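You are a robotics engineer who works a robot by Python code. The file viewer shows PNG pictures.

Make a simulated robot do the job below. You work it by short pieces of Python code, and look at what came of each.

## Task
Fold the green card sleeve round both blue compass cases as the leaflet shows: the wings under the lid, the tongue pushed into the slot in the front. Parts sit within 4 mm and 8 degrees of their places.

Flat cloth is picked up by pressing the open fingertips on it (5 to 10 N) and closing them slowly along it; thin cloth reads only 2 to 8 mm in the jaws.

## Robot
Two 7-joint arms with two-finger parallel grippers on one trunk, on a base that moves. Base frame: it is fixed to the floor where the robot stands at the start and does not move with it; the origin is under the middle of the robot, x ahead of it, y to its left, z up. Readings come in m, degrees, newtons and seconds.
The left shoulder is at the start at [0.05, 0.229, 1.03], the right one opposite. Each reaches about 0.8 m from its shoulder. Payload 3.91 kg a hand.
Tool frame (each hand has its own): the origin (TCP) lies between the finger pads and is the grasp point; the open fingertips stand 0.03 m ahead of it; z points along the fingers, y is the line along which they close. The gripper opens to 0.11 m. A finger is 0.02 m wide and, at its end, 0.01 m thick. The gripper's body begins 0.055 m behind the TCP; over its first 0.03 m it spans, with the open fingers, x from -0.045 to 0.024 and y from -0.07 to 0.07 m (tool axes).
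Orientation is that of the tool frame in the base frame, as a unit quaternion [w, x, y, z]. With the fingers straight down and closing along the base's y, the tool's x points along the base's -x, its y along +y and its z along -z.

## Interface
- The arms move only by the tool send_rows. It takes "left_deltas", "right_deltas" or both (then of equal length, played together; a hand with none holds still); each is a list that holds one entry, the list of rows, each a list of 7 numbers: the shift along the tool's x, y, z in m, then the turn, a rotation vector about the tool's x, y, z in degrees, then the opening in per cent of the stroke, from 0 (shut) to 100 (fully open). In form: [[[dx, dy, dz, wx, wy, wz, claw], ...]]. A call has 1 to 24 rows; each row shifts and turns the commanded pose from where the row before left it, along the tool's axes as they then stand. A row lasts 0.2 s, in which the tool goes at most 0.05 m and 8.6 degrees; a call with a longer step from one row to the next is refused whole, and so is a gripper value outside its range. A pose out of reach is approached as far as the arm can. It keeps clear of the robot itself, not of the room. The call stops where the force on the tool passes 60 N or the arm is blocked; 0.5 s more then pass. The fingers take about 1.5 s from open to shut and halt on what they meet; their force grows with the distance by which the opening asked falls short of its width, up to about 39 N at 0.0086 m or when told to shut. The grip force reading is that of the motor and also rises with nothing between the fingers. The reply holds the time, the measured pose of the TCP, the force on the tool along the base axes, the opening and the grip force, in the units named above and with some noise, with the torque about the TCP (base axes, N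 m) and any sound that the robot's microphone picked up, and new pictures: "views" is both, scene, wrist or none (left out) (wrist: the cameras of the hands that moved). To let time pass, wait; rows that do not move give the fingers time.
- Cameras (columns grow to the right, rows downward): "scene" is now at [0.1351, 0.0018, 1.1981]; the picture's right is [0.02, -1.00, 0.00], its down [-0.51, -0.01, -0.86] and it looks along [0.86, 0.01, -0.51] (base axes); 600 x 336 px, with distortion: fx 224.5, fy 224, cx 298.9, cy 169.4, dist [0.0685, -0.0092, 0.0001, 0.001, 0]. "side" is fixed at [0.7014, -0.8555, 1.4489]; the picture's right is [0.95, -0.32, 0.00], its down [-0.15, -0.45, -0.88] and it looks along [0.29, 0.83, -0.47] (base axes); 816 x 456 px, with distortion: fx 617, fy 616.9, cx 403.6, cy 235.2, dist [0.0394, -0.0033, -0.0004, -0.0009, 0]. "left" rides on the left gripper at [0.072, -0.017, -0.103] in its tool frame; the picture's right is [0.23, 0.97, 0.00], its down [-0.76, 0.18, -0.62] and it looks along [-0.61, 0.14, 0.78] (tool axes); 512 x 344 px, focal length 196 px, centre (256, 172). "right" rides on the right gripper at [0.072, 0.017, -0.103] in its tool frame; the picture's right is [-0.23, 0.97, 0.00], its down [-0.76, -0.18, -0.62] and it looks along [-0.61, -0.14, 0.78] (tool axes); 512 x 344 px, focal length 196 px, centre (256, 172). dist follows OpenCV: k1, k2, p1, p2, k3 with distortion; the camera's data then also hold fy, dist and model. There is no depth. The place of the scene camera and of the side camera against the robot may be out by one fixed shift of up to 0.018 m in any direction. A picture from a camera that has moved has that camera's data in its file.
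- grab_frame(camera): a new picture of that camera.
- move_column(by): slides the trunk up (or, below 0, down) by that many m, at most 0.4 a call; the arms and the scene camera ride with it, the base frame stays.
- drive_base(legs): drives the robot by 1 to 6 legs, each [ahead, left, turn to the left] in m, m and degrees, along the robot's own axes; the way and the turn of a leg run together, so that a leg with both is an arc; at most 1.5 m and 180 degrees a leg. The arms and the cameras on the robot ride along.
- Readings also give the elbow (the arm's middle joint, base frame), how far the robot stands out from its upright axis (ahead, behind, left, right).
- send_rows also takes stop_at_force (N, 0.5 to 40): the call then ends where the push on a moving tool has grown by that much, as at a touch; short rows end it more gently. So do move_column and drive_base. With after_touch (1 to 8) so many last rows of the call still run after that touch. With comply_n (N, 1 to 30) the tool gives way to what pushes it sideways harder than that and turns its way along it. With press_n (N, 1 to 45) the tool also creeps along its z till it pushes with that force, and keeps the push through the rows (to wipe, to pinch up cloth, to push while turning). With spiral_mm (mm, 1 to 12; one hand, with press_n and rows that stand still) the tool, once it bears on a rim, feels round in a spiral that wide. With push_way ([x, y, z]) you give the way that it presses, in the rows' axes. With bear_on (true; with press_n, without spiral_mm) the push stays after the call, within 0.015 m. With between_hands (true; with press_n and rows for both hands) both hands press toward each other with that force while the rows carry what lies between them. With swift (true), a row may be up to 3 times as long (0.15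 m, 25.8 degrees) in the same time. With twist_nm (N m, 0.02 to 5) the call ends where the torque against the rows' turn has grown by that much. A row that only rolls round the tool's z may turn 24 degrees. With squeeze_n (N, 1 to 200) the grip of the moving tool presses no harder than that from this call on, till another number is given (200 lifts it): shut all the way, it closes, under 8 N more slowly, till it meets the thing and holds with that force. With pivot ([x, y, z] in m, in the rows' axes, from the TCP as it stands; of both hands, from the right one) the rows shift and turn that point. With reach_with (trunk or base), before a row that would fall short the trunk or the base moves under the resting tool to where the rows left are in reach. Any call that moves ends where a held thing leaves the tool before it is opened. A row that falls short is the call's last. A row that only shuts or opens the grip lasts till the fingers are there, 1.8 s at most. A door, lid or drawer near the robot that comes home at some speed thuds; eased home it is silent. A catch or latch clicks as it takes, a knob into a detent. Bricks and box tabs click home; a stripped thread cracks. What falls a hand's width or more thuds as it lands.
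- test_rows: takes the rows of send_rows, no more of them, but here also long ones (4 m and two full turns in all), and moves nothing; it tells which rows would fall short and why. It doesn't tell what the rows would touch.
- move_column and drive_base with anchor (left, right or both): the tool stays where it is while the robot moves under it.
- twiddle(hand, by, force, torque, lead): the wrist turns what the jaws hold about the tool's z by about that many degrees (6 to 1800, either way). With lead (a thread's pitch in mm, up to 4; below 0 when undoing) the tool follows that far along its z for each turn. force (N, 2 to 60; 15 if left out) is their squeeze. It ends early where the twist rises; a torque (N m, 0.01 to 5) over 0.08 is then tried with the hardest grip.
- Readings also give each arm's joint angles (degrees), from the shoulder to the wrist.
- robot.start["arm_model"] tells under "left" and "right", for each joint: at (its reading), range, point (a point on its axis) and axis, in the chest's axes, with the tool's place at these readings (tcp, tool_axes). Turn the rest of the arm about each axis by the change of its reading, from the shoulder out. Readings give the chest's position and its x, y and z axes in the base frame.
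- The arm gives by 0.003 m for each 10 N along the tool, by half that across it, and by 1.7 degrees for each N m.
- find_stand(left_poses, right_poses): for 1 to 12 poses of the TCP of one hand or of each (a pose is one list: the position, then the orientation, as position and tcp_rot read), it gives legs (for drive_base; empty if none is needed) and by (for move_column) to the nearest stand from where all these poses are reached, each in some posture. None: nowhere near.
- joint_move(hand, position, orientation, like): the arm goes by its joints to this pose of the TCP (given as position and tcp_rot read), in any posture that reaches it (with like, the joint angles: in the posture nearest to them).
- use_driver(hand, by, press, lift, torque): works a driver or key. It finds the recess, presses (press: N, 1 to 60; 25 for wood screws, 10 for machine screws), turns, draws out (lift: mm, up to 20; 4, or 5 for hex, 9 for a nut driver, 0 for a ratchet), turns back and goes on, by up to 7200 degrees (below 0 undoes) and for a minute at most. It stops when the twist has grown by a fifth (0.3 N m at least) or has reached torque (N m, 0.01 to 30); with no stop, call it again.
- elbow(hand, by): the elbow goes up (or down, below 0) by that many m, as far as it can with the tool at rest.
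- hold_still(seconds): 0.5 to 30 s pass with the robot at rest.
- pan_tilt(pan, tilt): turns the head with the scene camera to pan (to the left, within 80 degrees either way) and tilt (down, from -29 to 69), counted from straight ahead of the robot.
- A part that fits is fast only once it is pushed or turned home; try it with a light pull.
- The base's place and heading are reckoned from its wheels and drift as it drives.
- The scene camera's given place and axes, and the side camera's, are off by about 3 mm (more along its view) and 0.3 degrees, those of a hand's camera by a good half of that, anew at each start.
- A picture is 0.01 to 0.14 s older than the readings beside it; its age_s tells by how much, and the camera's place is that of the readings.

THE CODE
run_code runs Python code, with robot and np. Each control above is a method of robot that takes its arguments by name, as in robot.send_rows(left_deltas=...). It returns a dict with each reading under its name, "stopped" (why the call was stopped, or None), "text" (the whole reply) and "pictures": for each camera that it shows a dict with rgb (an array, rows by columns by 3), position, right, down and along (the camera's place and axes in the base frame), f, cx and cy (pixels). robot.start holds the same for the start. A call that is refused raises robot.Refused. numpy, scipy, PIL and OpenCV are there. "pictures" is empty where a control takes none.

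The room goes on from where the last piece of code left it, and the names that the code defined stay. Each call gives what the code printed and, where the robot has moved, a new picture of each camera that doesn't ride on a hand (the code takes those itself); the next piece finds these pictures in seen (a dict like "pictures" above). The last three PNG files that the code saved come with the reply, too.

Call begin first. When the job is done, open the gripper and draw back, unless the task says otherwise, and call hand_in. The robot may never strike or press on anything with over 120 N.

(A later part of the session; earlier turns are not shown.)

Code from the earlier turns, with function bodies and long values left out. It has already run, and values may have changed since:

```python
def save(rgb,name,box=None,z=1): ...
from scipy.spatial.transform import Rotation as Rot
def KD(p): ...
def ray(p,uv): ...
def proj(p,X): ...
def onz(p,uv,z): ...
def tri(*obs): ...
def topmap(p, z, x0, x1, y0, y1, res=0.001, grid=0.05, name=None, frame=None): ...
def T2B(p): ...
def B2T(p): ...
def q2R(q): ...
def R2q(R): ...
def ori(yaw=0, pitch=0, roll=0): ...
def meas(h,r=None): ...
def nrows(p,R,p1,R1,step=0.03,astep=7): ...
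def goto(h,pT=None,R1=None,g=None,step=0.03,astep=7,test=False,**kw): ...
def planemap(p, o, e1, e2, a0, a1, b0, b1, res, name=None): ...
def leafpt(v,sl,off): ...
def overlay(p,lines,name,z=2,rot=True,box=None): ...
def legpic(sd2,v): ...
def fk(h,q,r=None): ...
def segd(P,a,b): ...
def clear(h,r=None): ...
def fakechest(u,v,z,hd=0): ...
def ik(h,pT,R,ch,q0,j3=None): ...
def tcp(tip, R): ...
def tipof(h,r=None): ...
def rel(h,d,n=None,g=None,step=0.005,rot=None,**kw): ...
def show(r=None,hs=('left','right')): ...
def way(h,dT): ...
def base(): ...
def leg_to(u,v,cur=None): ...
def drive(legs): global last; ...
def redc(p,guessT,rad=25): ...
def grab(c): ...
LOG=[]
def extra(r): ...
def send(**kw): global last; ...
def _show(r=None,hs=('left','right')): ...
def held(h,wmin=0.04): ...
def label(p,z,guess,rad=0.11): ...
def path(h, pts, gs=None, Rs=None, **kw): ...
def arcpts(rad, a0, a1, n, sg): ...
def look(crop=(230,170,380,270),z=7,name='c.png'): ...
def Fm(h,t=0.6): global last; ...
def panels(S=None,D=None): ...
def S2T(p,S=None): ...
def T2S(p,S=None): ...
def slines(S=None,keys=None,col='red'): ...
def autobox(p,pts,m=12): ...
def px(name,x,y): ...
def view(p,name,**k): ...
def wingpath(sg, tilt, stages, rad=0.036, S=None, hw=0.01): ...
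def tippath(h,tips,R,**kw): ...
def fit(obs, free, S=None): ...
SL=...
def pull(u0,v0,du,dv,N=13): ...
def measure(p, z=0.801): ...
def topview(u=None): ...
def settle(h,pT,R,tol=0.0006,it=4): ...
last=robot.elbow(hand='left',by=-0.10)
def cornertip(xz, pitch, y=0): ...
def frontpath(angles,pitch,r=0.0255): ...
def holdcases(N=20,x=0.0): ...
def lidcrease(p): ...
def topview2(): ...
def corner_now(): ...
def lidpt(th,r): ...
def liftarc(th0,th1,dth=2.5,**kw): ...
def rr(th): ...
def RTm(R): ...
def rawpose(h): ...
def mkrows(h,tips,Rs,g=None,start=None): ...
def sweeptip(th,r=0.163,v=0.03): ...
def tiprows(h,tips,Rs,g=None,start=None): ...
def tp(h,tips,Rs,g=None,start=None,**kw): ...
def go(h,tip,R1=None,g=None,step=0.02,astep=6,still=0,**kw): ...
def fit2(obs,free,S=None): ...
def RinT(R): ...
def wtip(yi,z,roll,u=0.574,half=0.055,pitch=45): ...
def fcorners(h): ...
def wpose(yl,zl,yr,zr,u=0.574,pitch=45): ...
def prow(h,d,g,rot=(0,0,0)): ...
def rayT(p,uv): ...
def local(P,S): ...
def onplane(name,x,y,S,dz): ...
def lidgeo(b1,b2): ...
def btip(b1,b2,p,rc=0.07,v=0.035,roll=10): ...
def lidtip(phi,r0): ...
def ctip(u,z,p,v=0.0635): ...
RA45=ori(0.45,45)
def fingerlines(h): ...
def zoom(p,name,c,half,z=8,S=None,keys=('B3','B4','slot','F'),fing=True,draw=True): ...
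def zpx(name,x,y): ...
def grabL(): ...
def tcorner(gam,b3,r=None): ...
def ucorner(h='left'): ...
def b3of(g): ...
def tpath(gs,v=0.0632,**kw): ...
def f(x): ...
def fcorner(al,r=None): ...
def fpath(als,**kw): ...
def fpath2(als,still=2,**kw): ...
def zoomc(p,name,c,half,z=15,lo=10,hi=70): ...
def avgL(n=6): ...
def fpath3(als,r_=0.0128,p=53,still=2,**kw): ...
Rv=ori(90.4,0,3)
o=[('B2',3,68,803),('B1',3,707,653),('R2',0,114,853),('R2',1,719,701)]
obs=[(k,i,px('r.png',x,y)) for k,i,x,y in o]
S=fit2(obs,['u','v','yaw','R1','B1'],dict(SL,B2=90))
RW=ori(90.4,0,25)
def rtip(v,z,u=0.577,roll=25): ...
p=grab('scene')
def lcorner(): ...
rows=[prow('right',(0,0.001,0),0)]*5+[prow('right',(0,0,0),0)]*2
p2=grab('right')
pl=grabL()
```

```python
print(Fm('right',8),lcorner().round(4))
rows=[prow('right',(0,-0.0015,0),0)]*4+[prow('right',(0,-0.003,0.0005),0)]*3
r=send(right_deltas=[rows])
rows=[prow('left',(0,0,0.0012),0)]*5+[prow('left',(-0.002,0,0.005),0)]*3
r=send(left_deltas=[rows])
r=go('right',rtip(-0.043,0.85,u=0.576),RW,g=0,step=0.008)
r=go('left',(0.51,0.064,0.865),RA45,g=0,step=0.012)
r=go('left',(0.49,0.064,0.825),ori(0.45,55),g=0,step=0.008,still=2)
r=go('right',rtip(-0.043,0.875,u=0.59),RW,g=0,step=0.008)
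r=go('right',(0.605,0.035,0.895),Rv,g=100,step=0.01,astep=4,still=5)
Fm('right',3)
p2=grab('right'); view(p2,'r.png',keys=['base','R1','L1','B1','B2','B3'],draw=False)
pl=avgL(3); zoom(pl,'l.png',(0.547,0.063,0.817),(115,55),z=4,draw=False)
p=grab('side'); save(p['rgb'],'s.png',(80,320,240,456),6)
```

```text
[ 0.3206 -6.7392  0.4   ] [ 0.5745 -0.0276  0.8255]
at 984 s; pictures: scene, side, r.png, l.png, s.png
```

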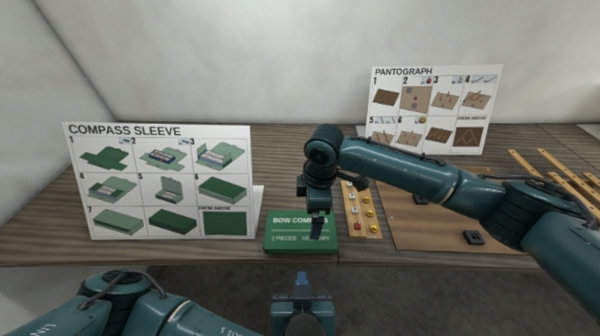

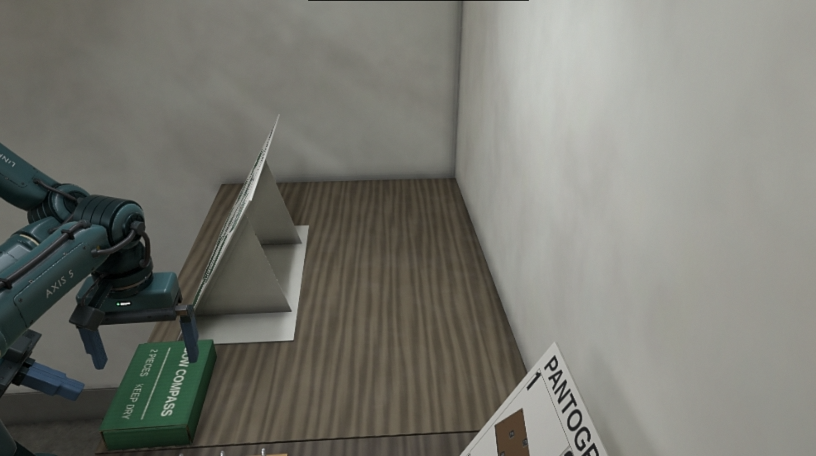

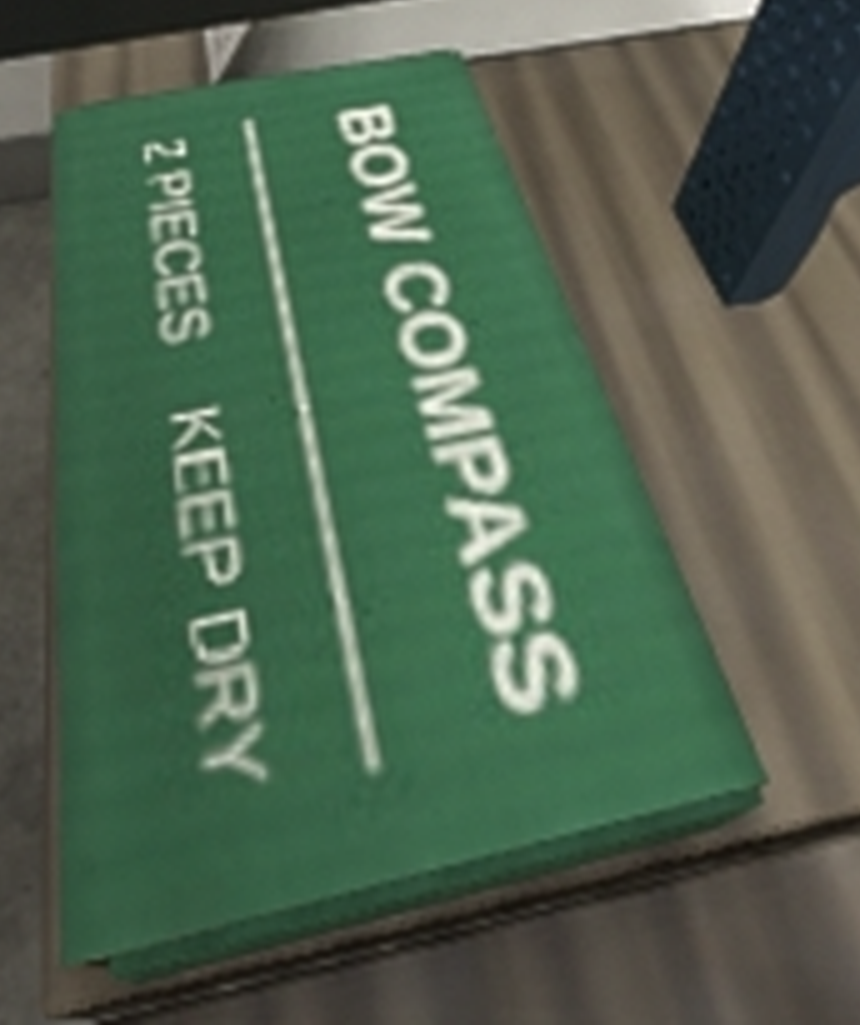

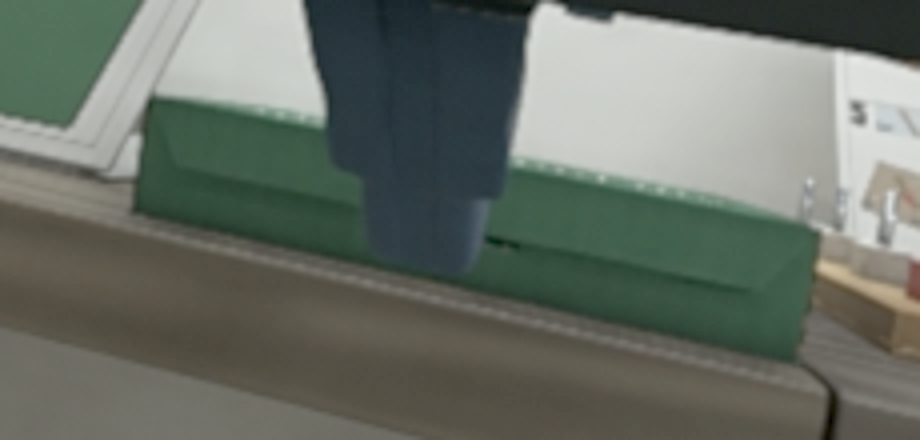

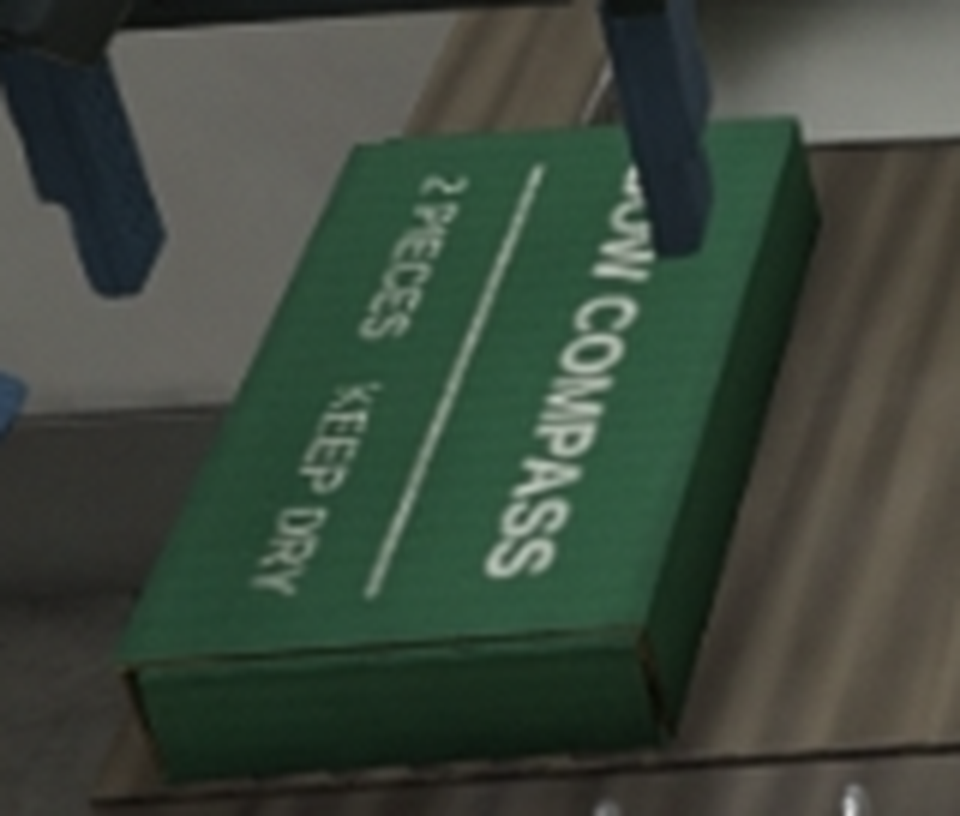

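```python
R1=ori(0.45,58)
r=go('right',(0.60,0.0,0.95),Rv,g=100,step=0.015)
r=go('left',(0.495,0.185,0.818),R1,g=100,step=0.012,still=2)
r=go('left',(0.525,0.188,0.818),R1,g=100,step=0.008,still=2)
Fm('left',0.5)
pa=avgL(3); zoom(pa,'la.png',(0.56,0.158,0.818),(45,35),z=11,draw=False)
r=go('left',(0.495,0.185,0.818),R1,g=100,step=0.012)
r=go('left',(0.495,-0.025,0.820),R1,g=100,step=0.015,still=2)
r=go('left',(0.525,-0.028,0.820),R1,g=100,step=0.008,still=2)
Fm('left',0.5)
pb=avgL(3); zoom(pb,'lb.png',(0.56,-0.029,0.818),(45,35),z=11,draw=False)
show()
```

```text
left TCP [ 0.4999 -0.0269  0.8343] tip [ 0.5254 -0.0271  0.8185] z [ 0.85  -0.006 -0.527] y [-0.     1.    -0.011] F [-0.4 -0.6  0.1] w 0.1099 gf 0.0 elb [0.4  0.27 0.97] j [37, -2, -103, 93, -19, -99, 101]
right TCP [ 0.5992 -0.002   0.9782] tip [ 0.5993 -0.0005  0.9482] z [ 0.002  0.052 -0.999] y [-1.    -0.011 -0.002] F [-0.8  0.5  0.2] w 0.1098 gf 0.1 elb [ 0.47 -0.28  1.11] j [66, 25, -70, 100, 71, -99, -21]
    clr left upper 0.245 fore 0.245 hand 0.239 cam 0.304 SW 0.449
    clr right upper 0.535 fore 0.268 hand 0.210 cam 0.301 SW 0.421
at 997 s; pictures: scene, side, la.png, lb.png
```

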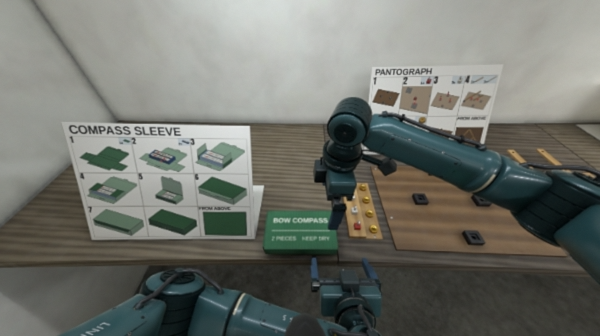

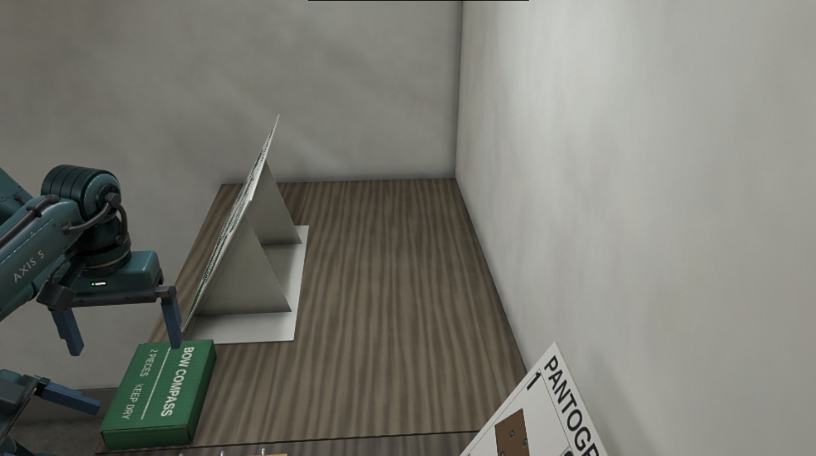

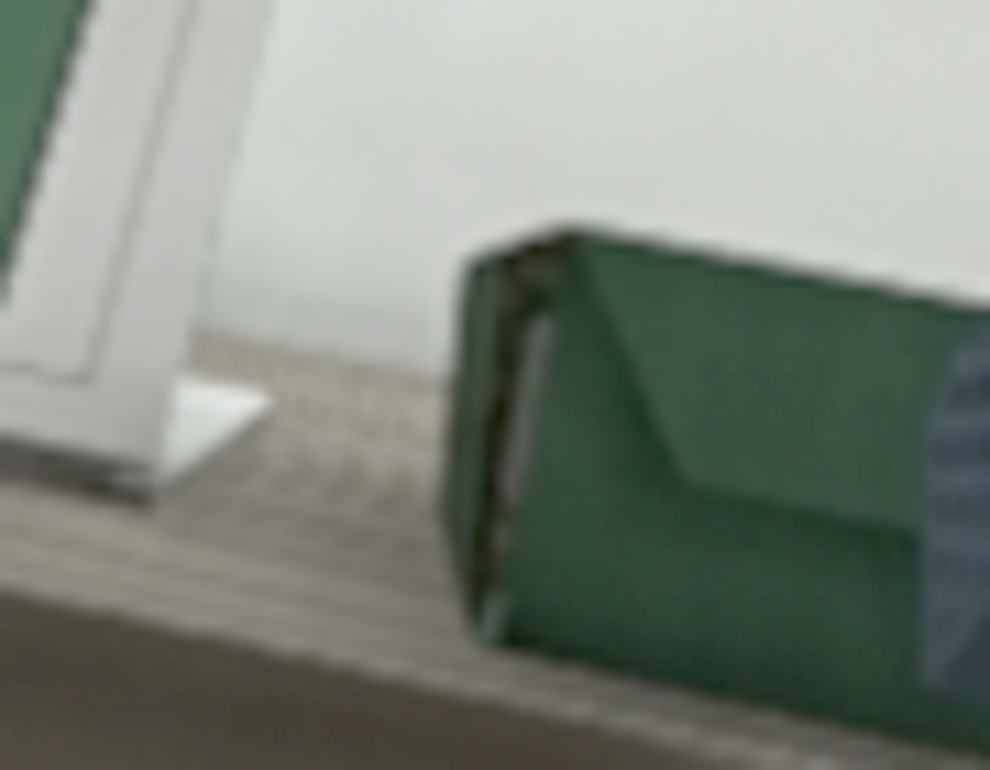

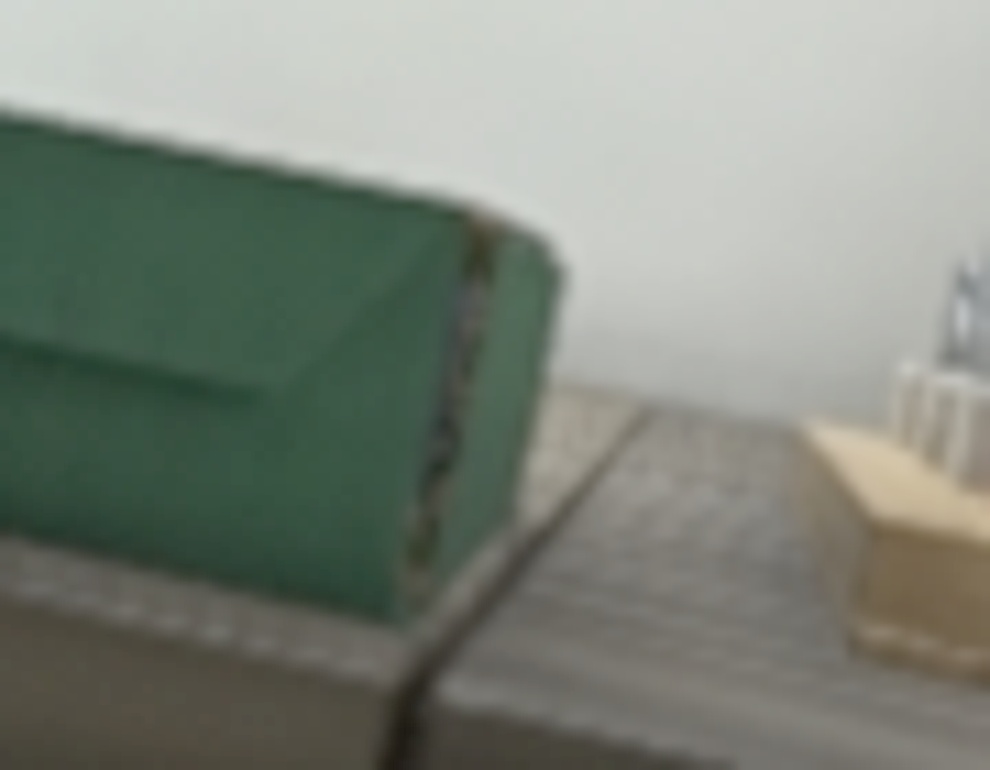

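```python
r=go('left',(0.495,-0.02,0.825),R1,g=0,step=0.012,still=3)
RL=Rot.from_euler('z',-15,degrees=True)*ori(0.45,50)
def ltip(u,v,z): return np.array([u,v,z])-RinT(RL)@np.array([-0.01,-0.01,0])
def rcorner():
    p,R=rawpose('left'); return B2T(p+R.apply([-0.01,-0.01,0.03]))
ch={'chest position':np.array(last['chest position']),'chest axes':np.array(last['chest axes'])}
print(RinT(RL).round(2), ik('left',tcp(ltip(0.57,0.167,0.826),RL),RL,ch,[47,35,-114,122,-23,-92,111]))
r=go('left',(0.50,0.12,0.825),ori(0.45,52),g=0,step=0.015)
r=go('left',ltip(0.525,0.172,0.828),RL,g=0,step=0.01,astep=3,still=2)
RP=ori(90.4,0,5)
r=go('right',(0.605,0.005,0.86),RP,g=0,step=0.012,still=4)
r=go('right',(0.605,0.005,0.834),RP,g=0,step=0.002,stop_at_force=3)
rows=[prow('right',(0,0,0),0)]*8
r=send(right_deltas=[rows],press_n=8,push_way=list(map(float,way('right',np.array([0,0,-1.0])))),bear_on=True)
r=go('left',ltip(0.555,0.168,0.827),RL,g=0,step=0.005,still=2,stop_at_force=3)
show(); print(rcorner().round(4))
pl=grabL(); zoom(pl,'l.png',(0.56,0.165,0.82),(90,60),z=5,draw=False)
p=grab('scene'); save(p['rgb'],'s.png',(205,190,345,290),7)
```

```text
[[-0.62  0.25  0.74]
 [ 0.16  0.97 -0.2 ]
 [-0.77 -0.01 -0.64]] {'q': array([  58.,   43., -114.,  122.,  -12.,  -68.,  101.]), 'err': 0.0, 'E': array([0.409, 0.496, 1.084]), 'up': 0.291, 'fore': 0.233, 'SW': 0.331}
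  !! ["stopped in row 14 (right hand): the force on the tool changed by as much as was asked; the commanded pose now lies on the row's line, as far along as "]
left TCP [0.5275 0.1858 0.838 ] tip [0.5497 0.1798 0.8187] z [ 0.739 -0.201 -0.643] y [ 0.26   0.966 -0.003] F [-0.3  0.5 -0.8] w 0.0001 gf 30.0 elb [0.39 0.5  1.07] j [52, 45, -109, 123, -14, -68, 97]
right TCP [0.6052 0.0025 0.8666] tip [0.6052 0.0052 0.8367] z [-0.     0.091 -0.996] y [-1.    -0.002  0.   ] F [-0.2 -0.3  7.5] w 0.0 gf 23.7 elb [ 0.45 -0.27  1.07] j [57, 24, -76, 91, 63, -85, -27]
    clr left upper 0.301 fore 0.246 hand 0.065 cam 0.180 SW 0.323
    clr right upper 0.529 fore 0.236 hand 0.193 cam 0.280 SW 0.454
[0.5533 0.1685 0.8264]
at 1012 s; pictures: scene, side, l.png, s.png
```

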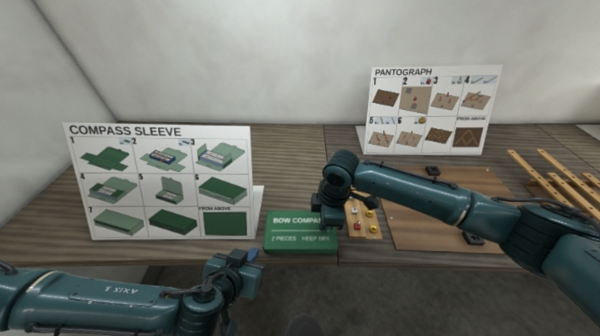

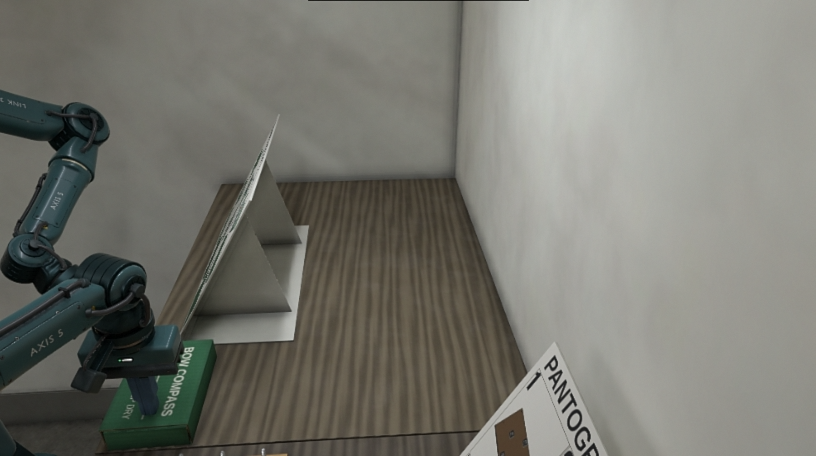

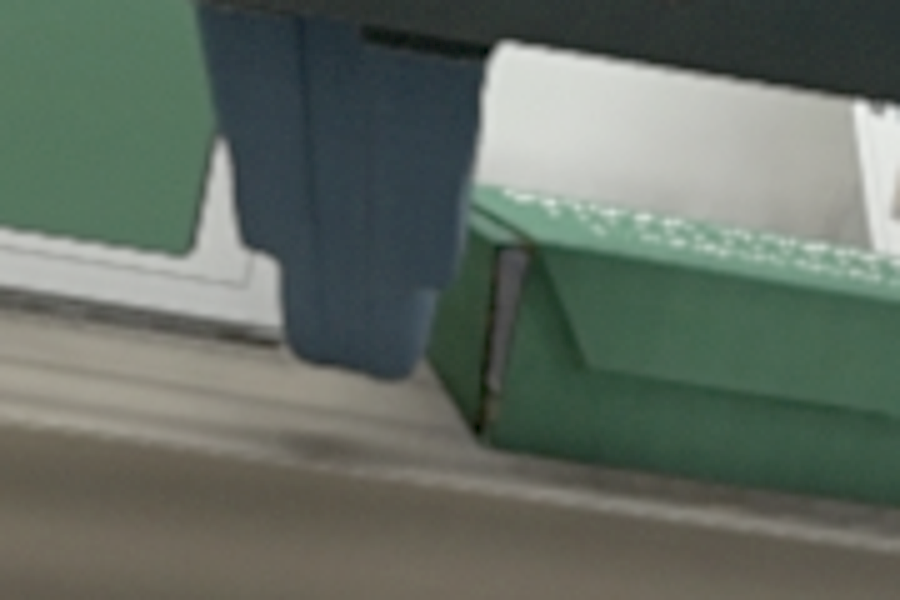

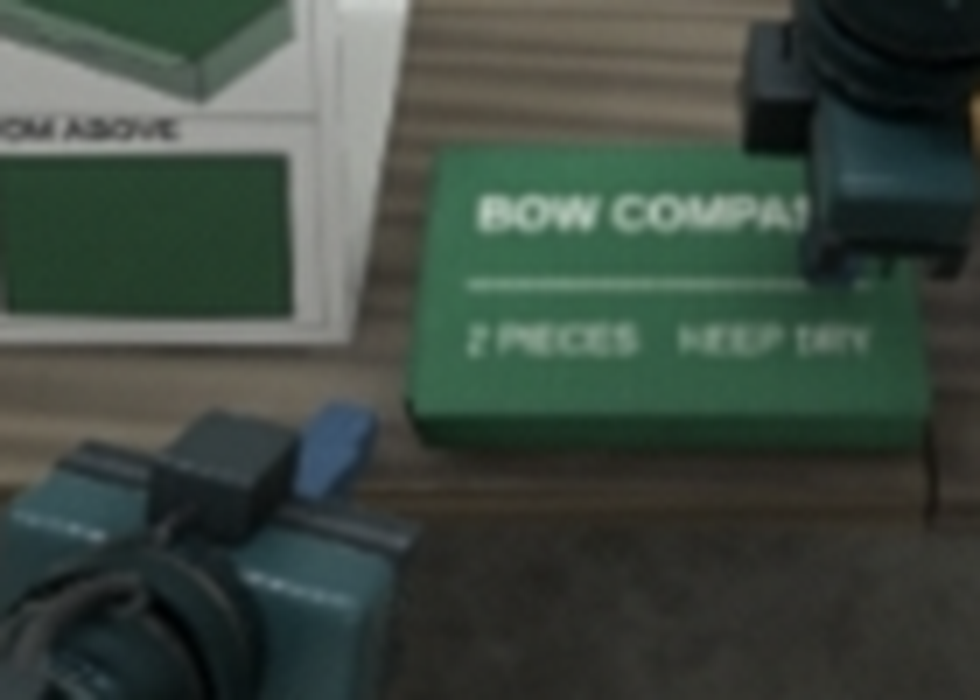

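```python
r=go('left',ltip(0.566,0.167,0.8265),RL,g=0,step=0.004,still=2,stop_at_force=3)
print(Fm('left',0.5),rcorner().round(4))
r=go('left',ltip(0.566,0.1575,0.8265),RL,g=0,step=0.001,still=2,stop_at_force=6)
print(Fm('left',0.8),rcorner().round(4))
pl=avgL(3); zoom(pl,'l.png',(0.555,0.158,0.82),(55,42),z=9,draw=False)
```

```text
[ 0.4884 -0.2854  0.7   ] [0.5662 0.1667 0.8264]
[ 0.5344 -0.0666 -0.1   ] [0.5663 0.157  0.8263]
at 1017 s; pictures: scene, side, l.png
```

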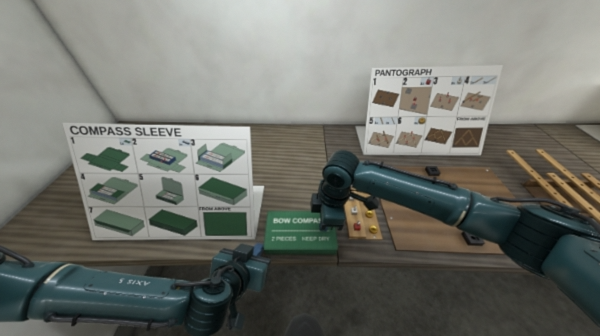

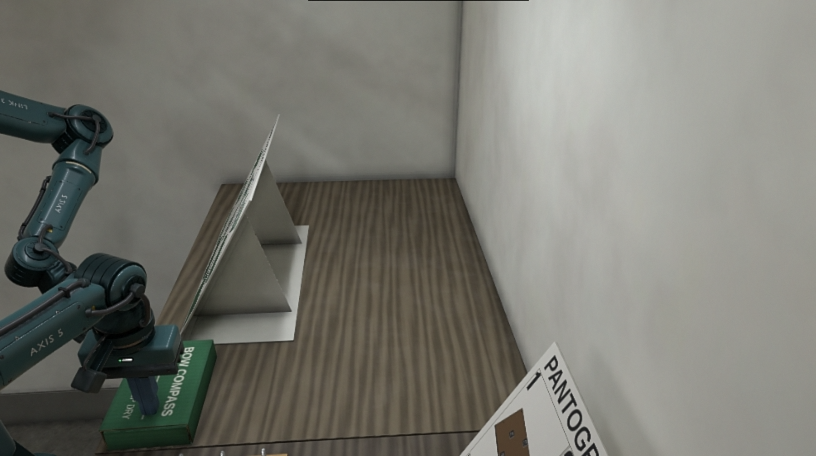

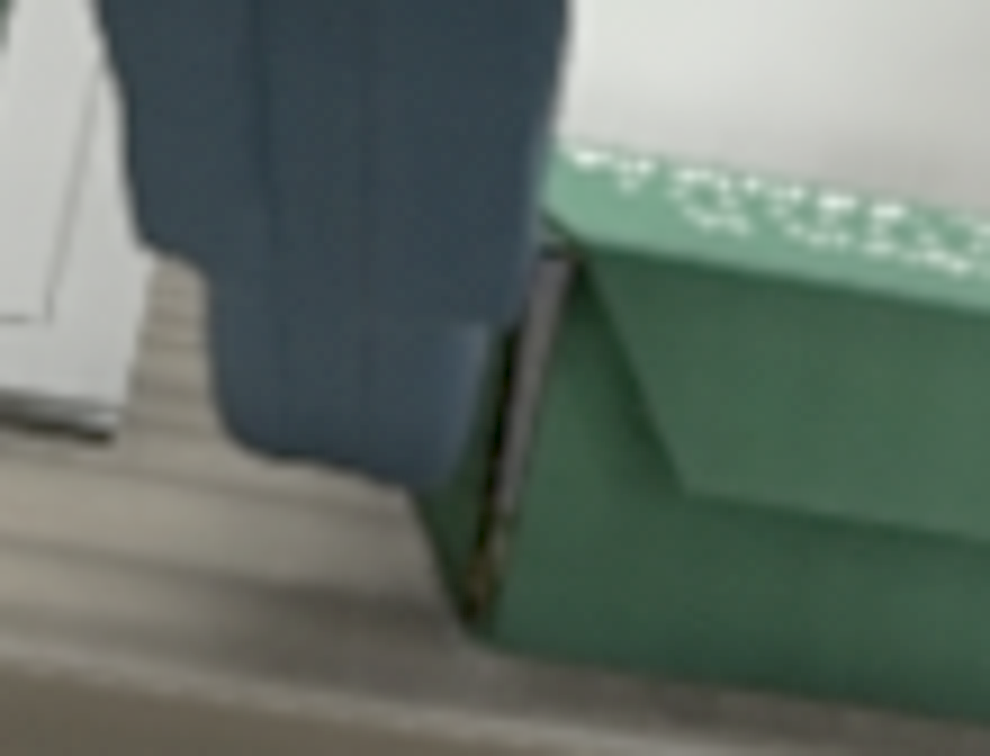

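```python
rows=[prow('left',(0,-0.001,0),0)]*4+[prow('left',(0,0,0),0)]*2
r=send(left_deltas=[rows],stop_at_force=5)
print(Fm('left',0.8),rcorner().round(4))
pl=avgL(3); zoom(pl,'l.png',(0.555,0.158,0.82),(55,42),z=9,draw=False)
```

```text
[-0.2173  2.0107  0.7   ] [0.5667 0.1564 0.8265]
at 1020 s; pictures: scene, side, l.png
```

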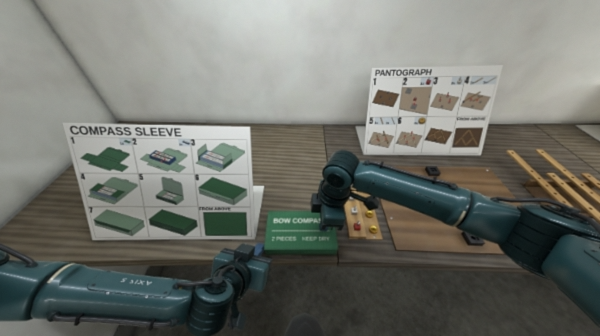

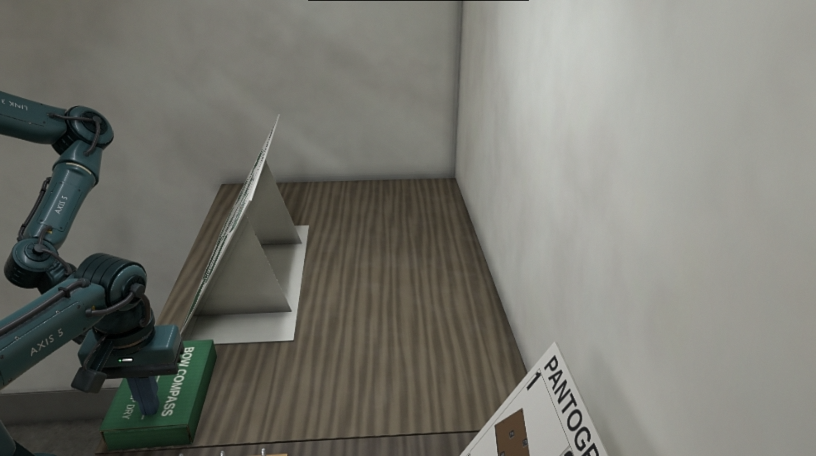

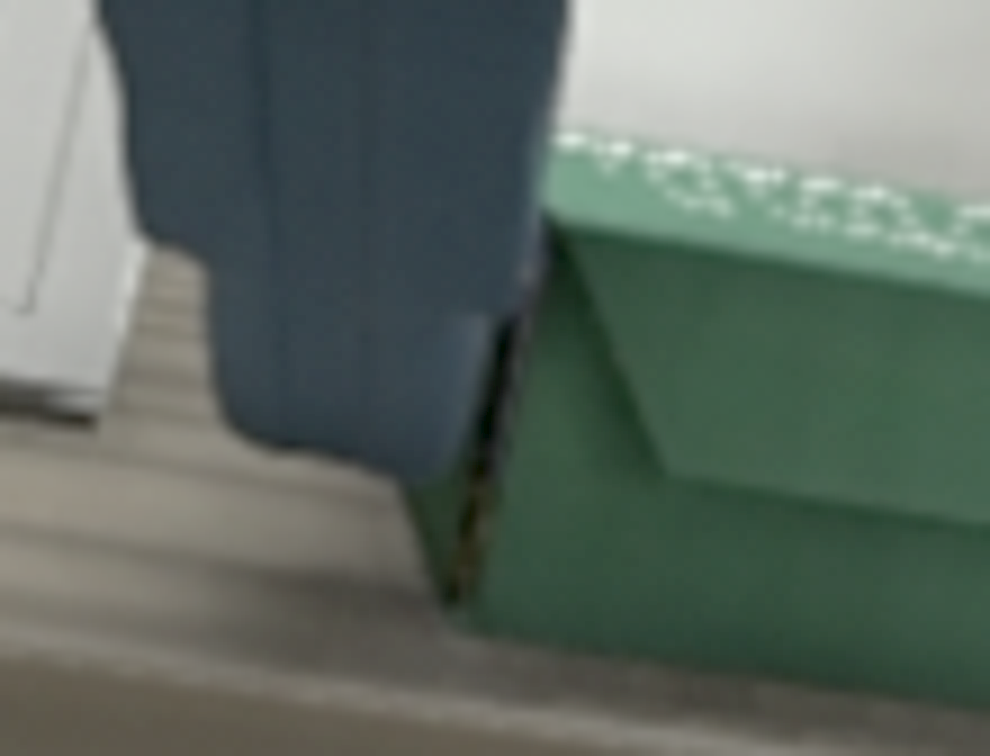

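```python
rows=[prow('left',(0,-0.001,0),0)]*3+[prow('left',(0,0,0),0)]*2
r=send(left_deltas=[rows],stop_at_force=3.5)
print(Fm('left',0.8),rcorner().round(4))
pl=avgL(3); zoom(pl,'l0.png',(0.555,0.158,0.82),(55,42),z=9,draw=False)
print(Fm('left',7),rcorner().round(4))
rows=[prow('left',(0,0.002,0),0)]*6+[prow('left',(-0.008,0.001,0),0)]*5
r=send(left_deltas=[rows])
rows=[prow('right',(0,0,0.0012),0)]*5+[prow('right',(0,0,0.005),0)]*3+[prow('right',(0,0,0.02),0)]*4
r=send(right_deltas=[rows])
r=go('left',(0.52,0.188,0.818),R1,g=100,step=0.008,astep=3,still=6)
Fm('left',5)
show()
pa=avgL(3); zoom(pa,'la.png',(0.56,0.158,0.818),(45,35),z=11,draw=False)
```

```text
!! ["stopped in row 3 (left hand): the force on the tool changed by as much as was asked; the commanded pose now lies on the row's line, as far along as th"]
[0.8323 3.5266 0.9   ] [0.5665 0.156  0.8265]
[0.2457 1.822  1.5   ] [0.5664 0.1559 0.8263]
left TCP [0.4963 0.1884 0.8339] tip [0.5218 0.1884 0.8181] z [ 0.85  -0.002 -0.527] y [-0.002  1.    -0.008] F [-0.7 -0.1  0.3] w 0.1102 gf 0.0 elb [0.37 0.47 1.02] j [39, 38, -107, 122, -28, -90, 106]
right TCP [0.6048 0.004  0.9636] tip [0.6047 0.0067 0.9337] z [-0.003  0.091 -0.996] y [-1.    -0.005  0.003] F [-0.   0.1  1.1] w 0.0 gf 23.0 elb [ 0.47 -0.28  1.1 ] j [64, 25, -70, 98, 70, -96, -23]
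    clr left upper 0.293 fore 0.280 hand 0.091 cam 0.211 SW 0.330
    clr right upper 0.533 fore 0.261 hand 0.201 cam 0.293 SW 0.428
at 1041 s; pictures: scene, side, l0.png, la.png
```

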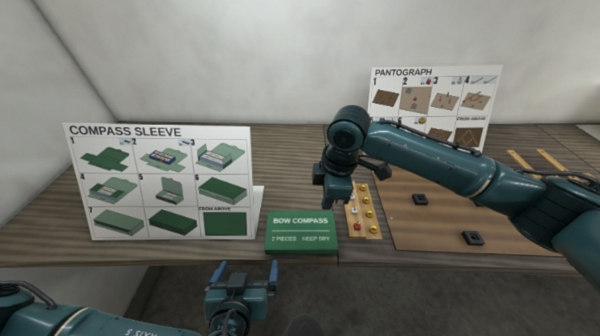

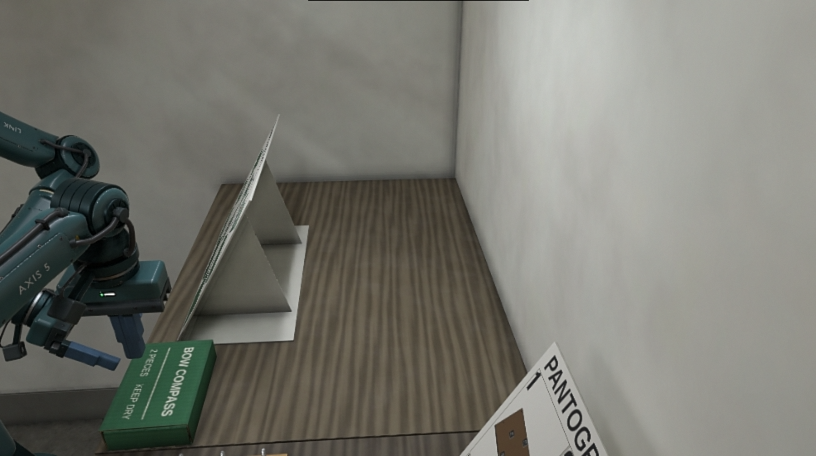

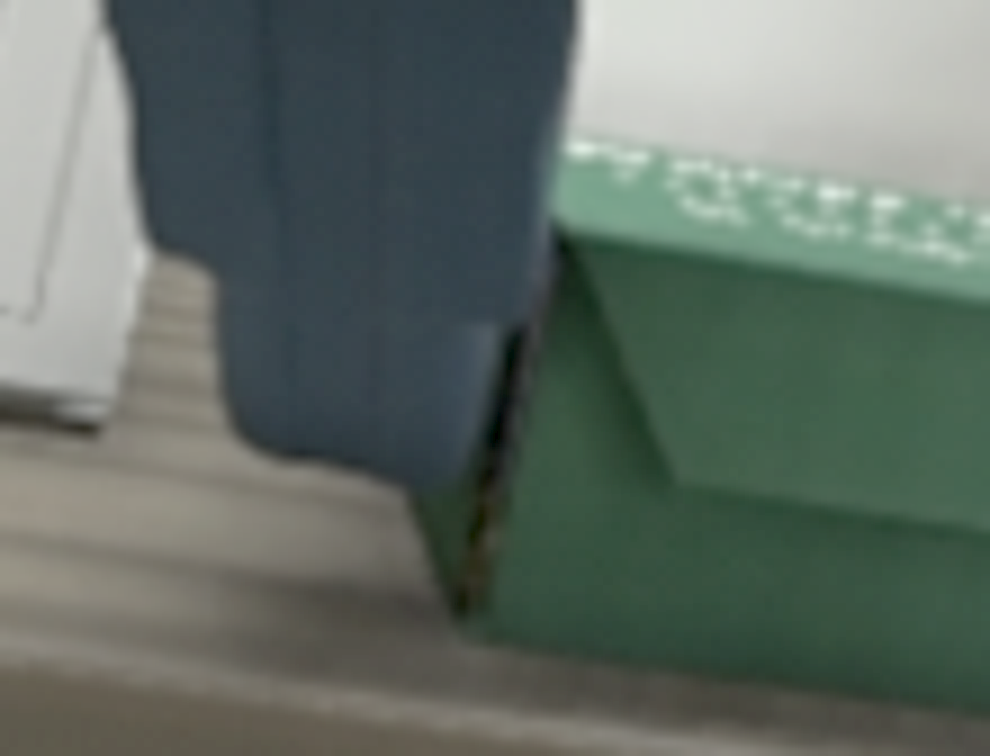

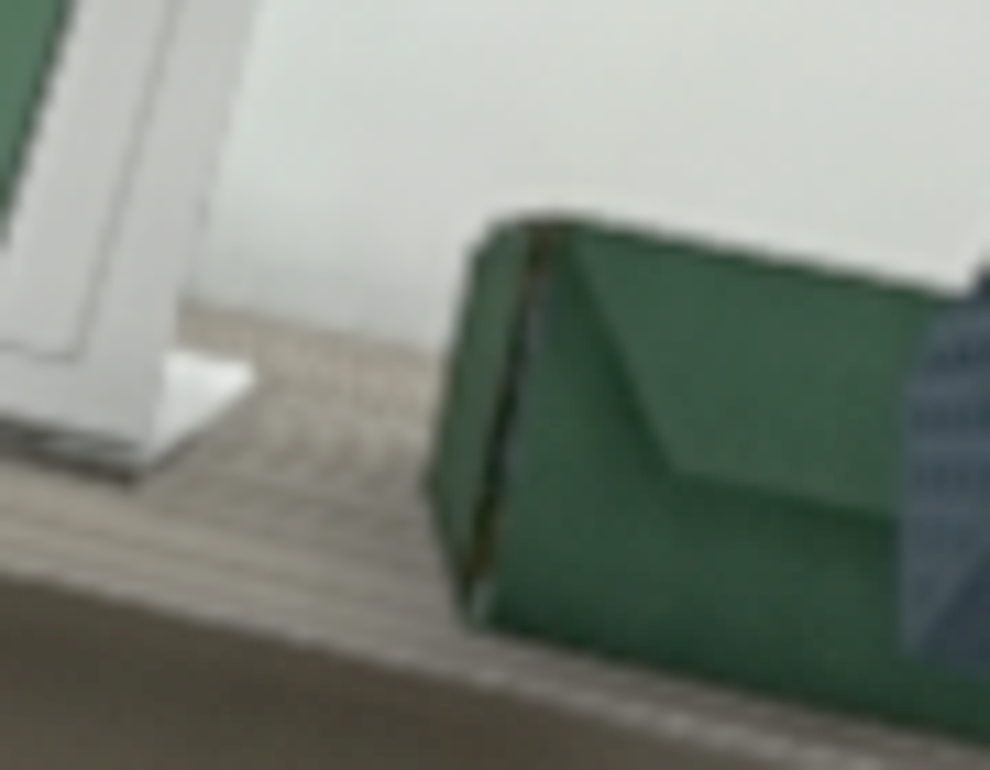

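```python
R50=ori(0.45,50)
r=go('left',(0.50,0.188,0.82),R1,g=100,step=0.01)
r=go('left',ctip(0.515,0.826,50,v=0.064),R50,g=100,step=0.012,astep=3,still=1)
r=go('left',ctip(0.540,0.825,50,v=0.064),R50,g=100,step=0.005,still=1,stop_at_force=4)
print(ucorner().round(4))
rows=[prow('left',(d,0,0),100) for d in [0.001,0.0015]+[0.002]*16+[0.0015,0.001,0.0005,0]]
r=send(left_deltas=[rows],stop_at_force=6)
print(Fm('left',0.6),ucorner().round(4))
r=go('left',ctip(0.555,0.828,50,v=0.064),R50,g=100,step=0.004)
r=go('left',ctip(0.535,0.83,55,v=0.064),ori(0.45,55),g=100,step=0.006,still=2)
Fm('left',2)
show()
pl=avgL(3); zoom(pl,'l.png',(0.578,0.063,0.817),(125,55),z=4,draw=False)
p=grab('side'); save(p['rgb'],'s.png',(80,310,260,456),5)
```

```text
[0.5425 0.0638 0.8258]
[-0.2902 -0.0761  0.4   ] [0.5788 0.063  0.8268]
left TCP [0.5055 0.0642 0.8384] tip [0.53   0.0643 0.8211] z [ 0.817  0.004 -0.577] y [-0.005  1.    -0.001] F [ 0.7 -0.7  0.6] w 0.1102 gf 0.1 elb [0.4  0.36 0.98] j [38, 15, -100, 110, -18, -98, 98]
right TCP [0.6048 0.004  0.9636] tip [0.6047 0.0067 0.9337] z [-0.003  0.091 -0.996] y [-1.    -0.005  0.003] F [-0.5  0.2 -0.7] w 0.0 gf 23.5 elb [ 0.47 -0.28  1.1 ] j [65, 25, -69, 98, 71, -96, -23]
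    clr left upper 0.246 fore 0.246 hand 0.156 cam 0.243 SW 0.381
    clr right upper 0.533 fore 0.262 hand 0.201 cam 0.293 SW 0.427
at 1057 s; pictures: scene, side, l.png, s.png
```

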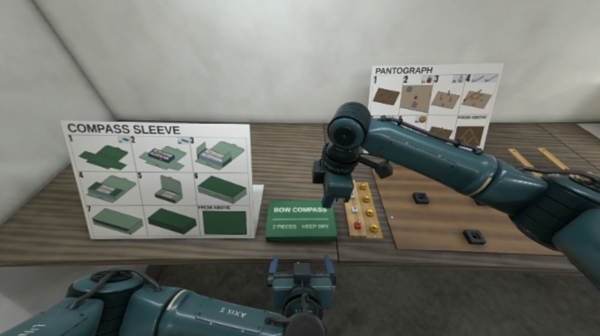

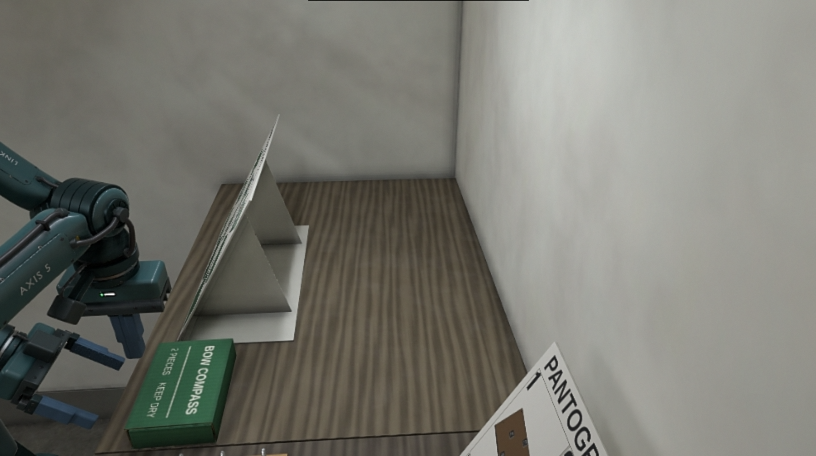

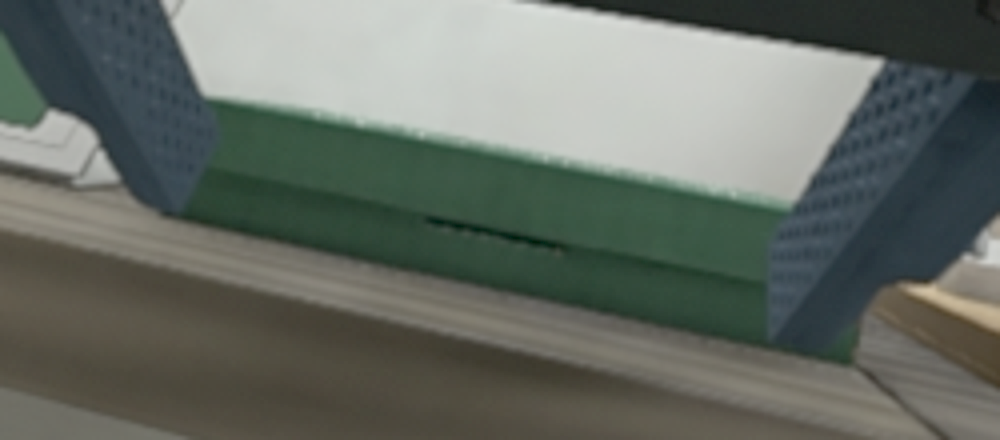

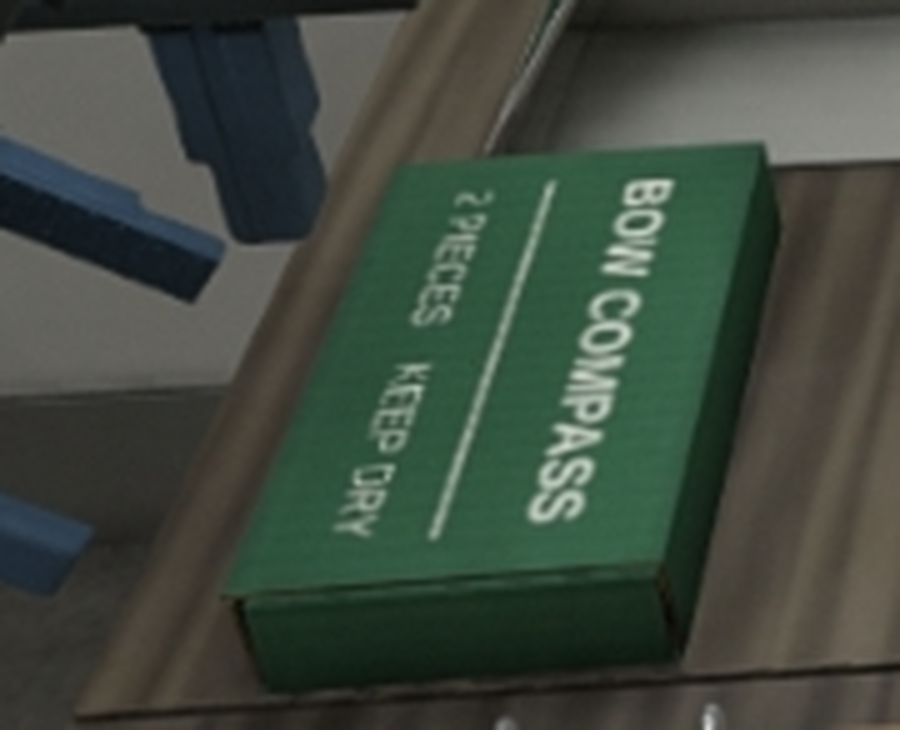

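```python
r=go('right',(0.59,-0.06,0.97),RP,g=100,step=0.015,still=5)
r=go('left',(0.51,0.064,0.85),ori(0.45,50),g=100,step=0.01,still=1)
r=drive([[-0.10,0,0]])
Fm('left',25)
show()
p=grab('side'); save(p['rgb'],'s.png',(100,320,260,456),6)
p=grab('scene'); save(p['rgb'],'sc.png',(70,100,400,240),3)
pl=avgL(3); zoom(pl,'l.png',(0.578,0.063,0.817),(80,36),z=6,draw=False)
print([l for l in LOG if 'heard' in str(l)].__len__(), last['stops so far'])
```

```text
base [ 0.0652  0.0674 -0.1   ] chest [0.0588 0.0693 1.2137] None
left TCP [0.3864 0.0658 0.87  ] tip [0.4095 0.0659 0.8508] z [ 0.767  0.001 -0.642] y [-0.002  1.    -0.   ] F [-0.9  0.3  0. ] w 0.1102 gf 0.0 elb [0.3  0.36 0.98] j [39, 15, -97, 118, -13, -104, 94]
right TCP [ 0.4901 -0.0635  0.9996] tip [ 0.4901 -0.061   0.9697] z [ 0.001  0.084 -0.996] y [-1.    -0.011 -0.002] F [-0.3  0.4  1.1] w 0.1102 gf 0.1 elb [ 0.35 -0.33  1.12] j [66, 37, -65, 108, 76, -100, -25]
    clr left upper 0.330 fore 0.330 hand 0.243 cam 0.353 SW 0.347
    clr right upper 0.642 fore 0.389 hand 0.315 cam 0.408 SW 0.391
1 1
at 1087 s; pictures: scene, side, s.png, sc.png, l.png
```

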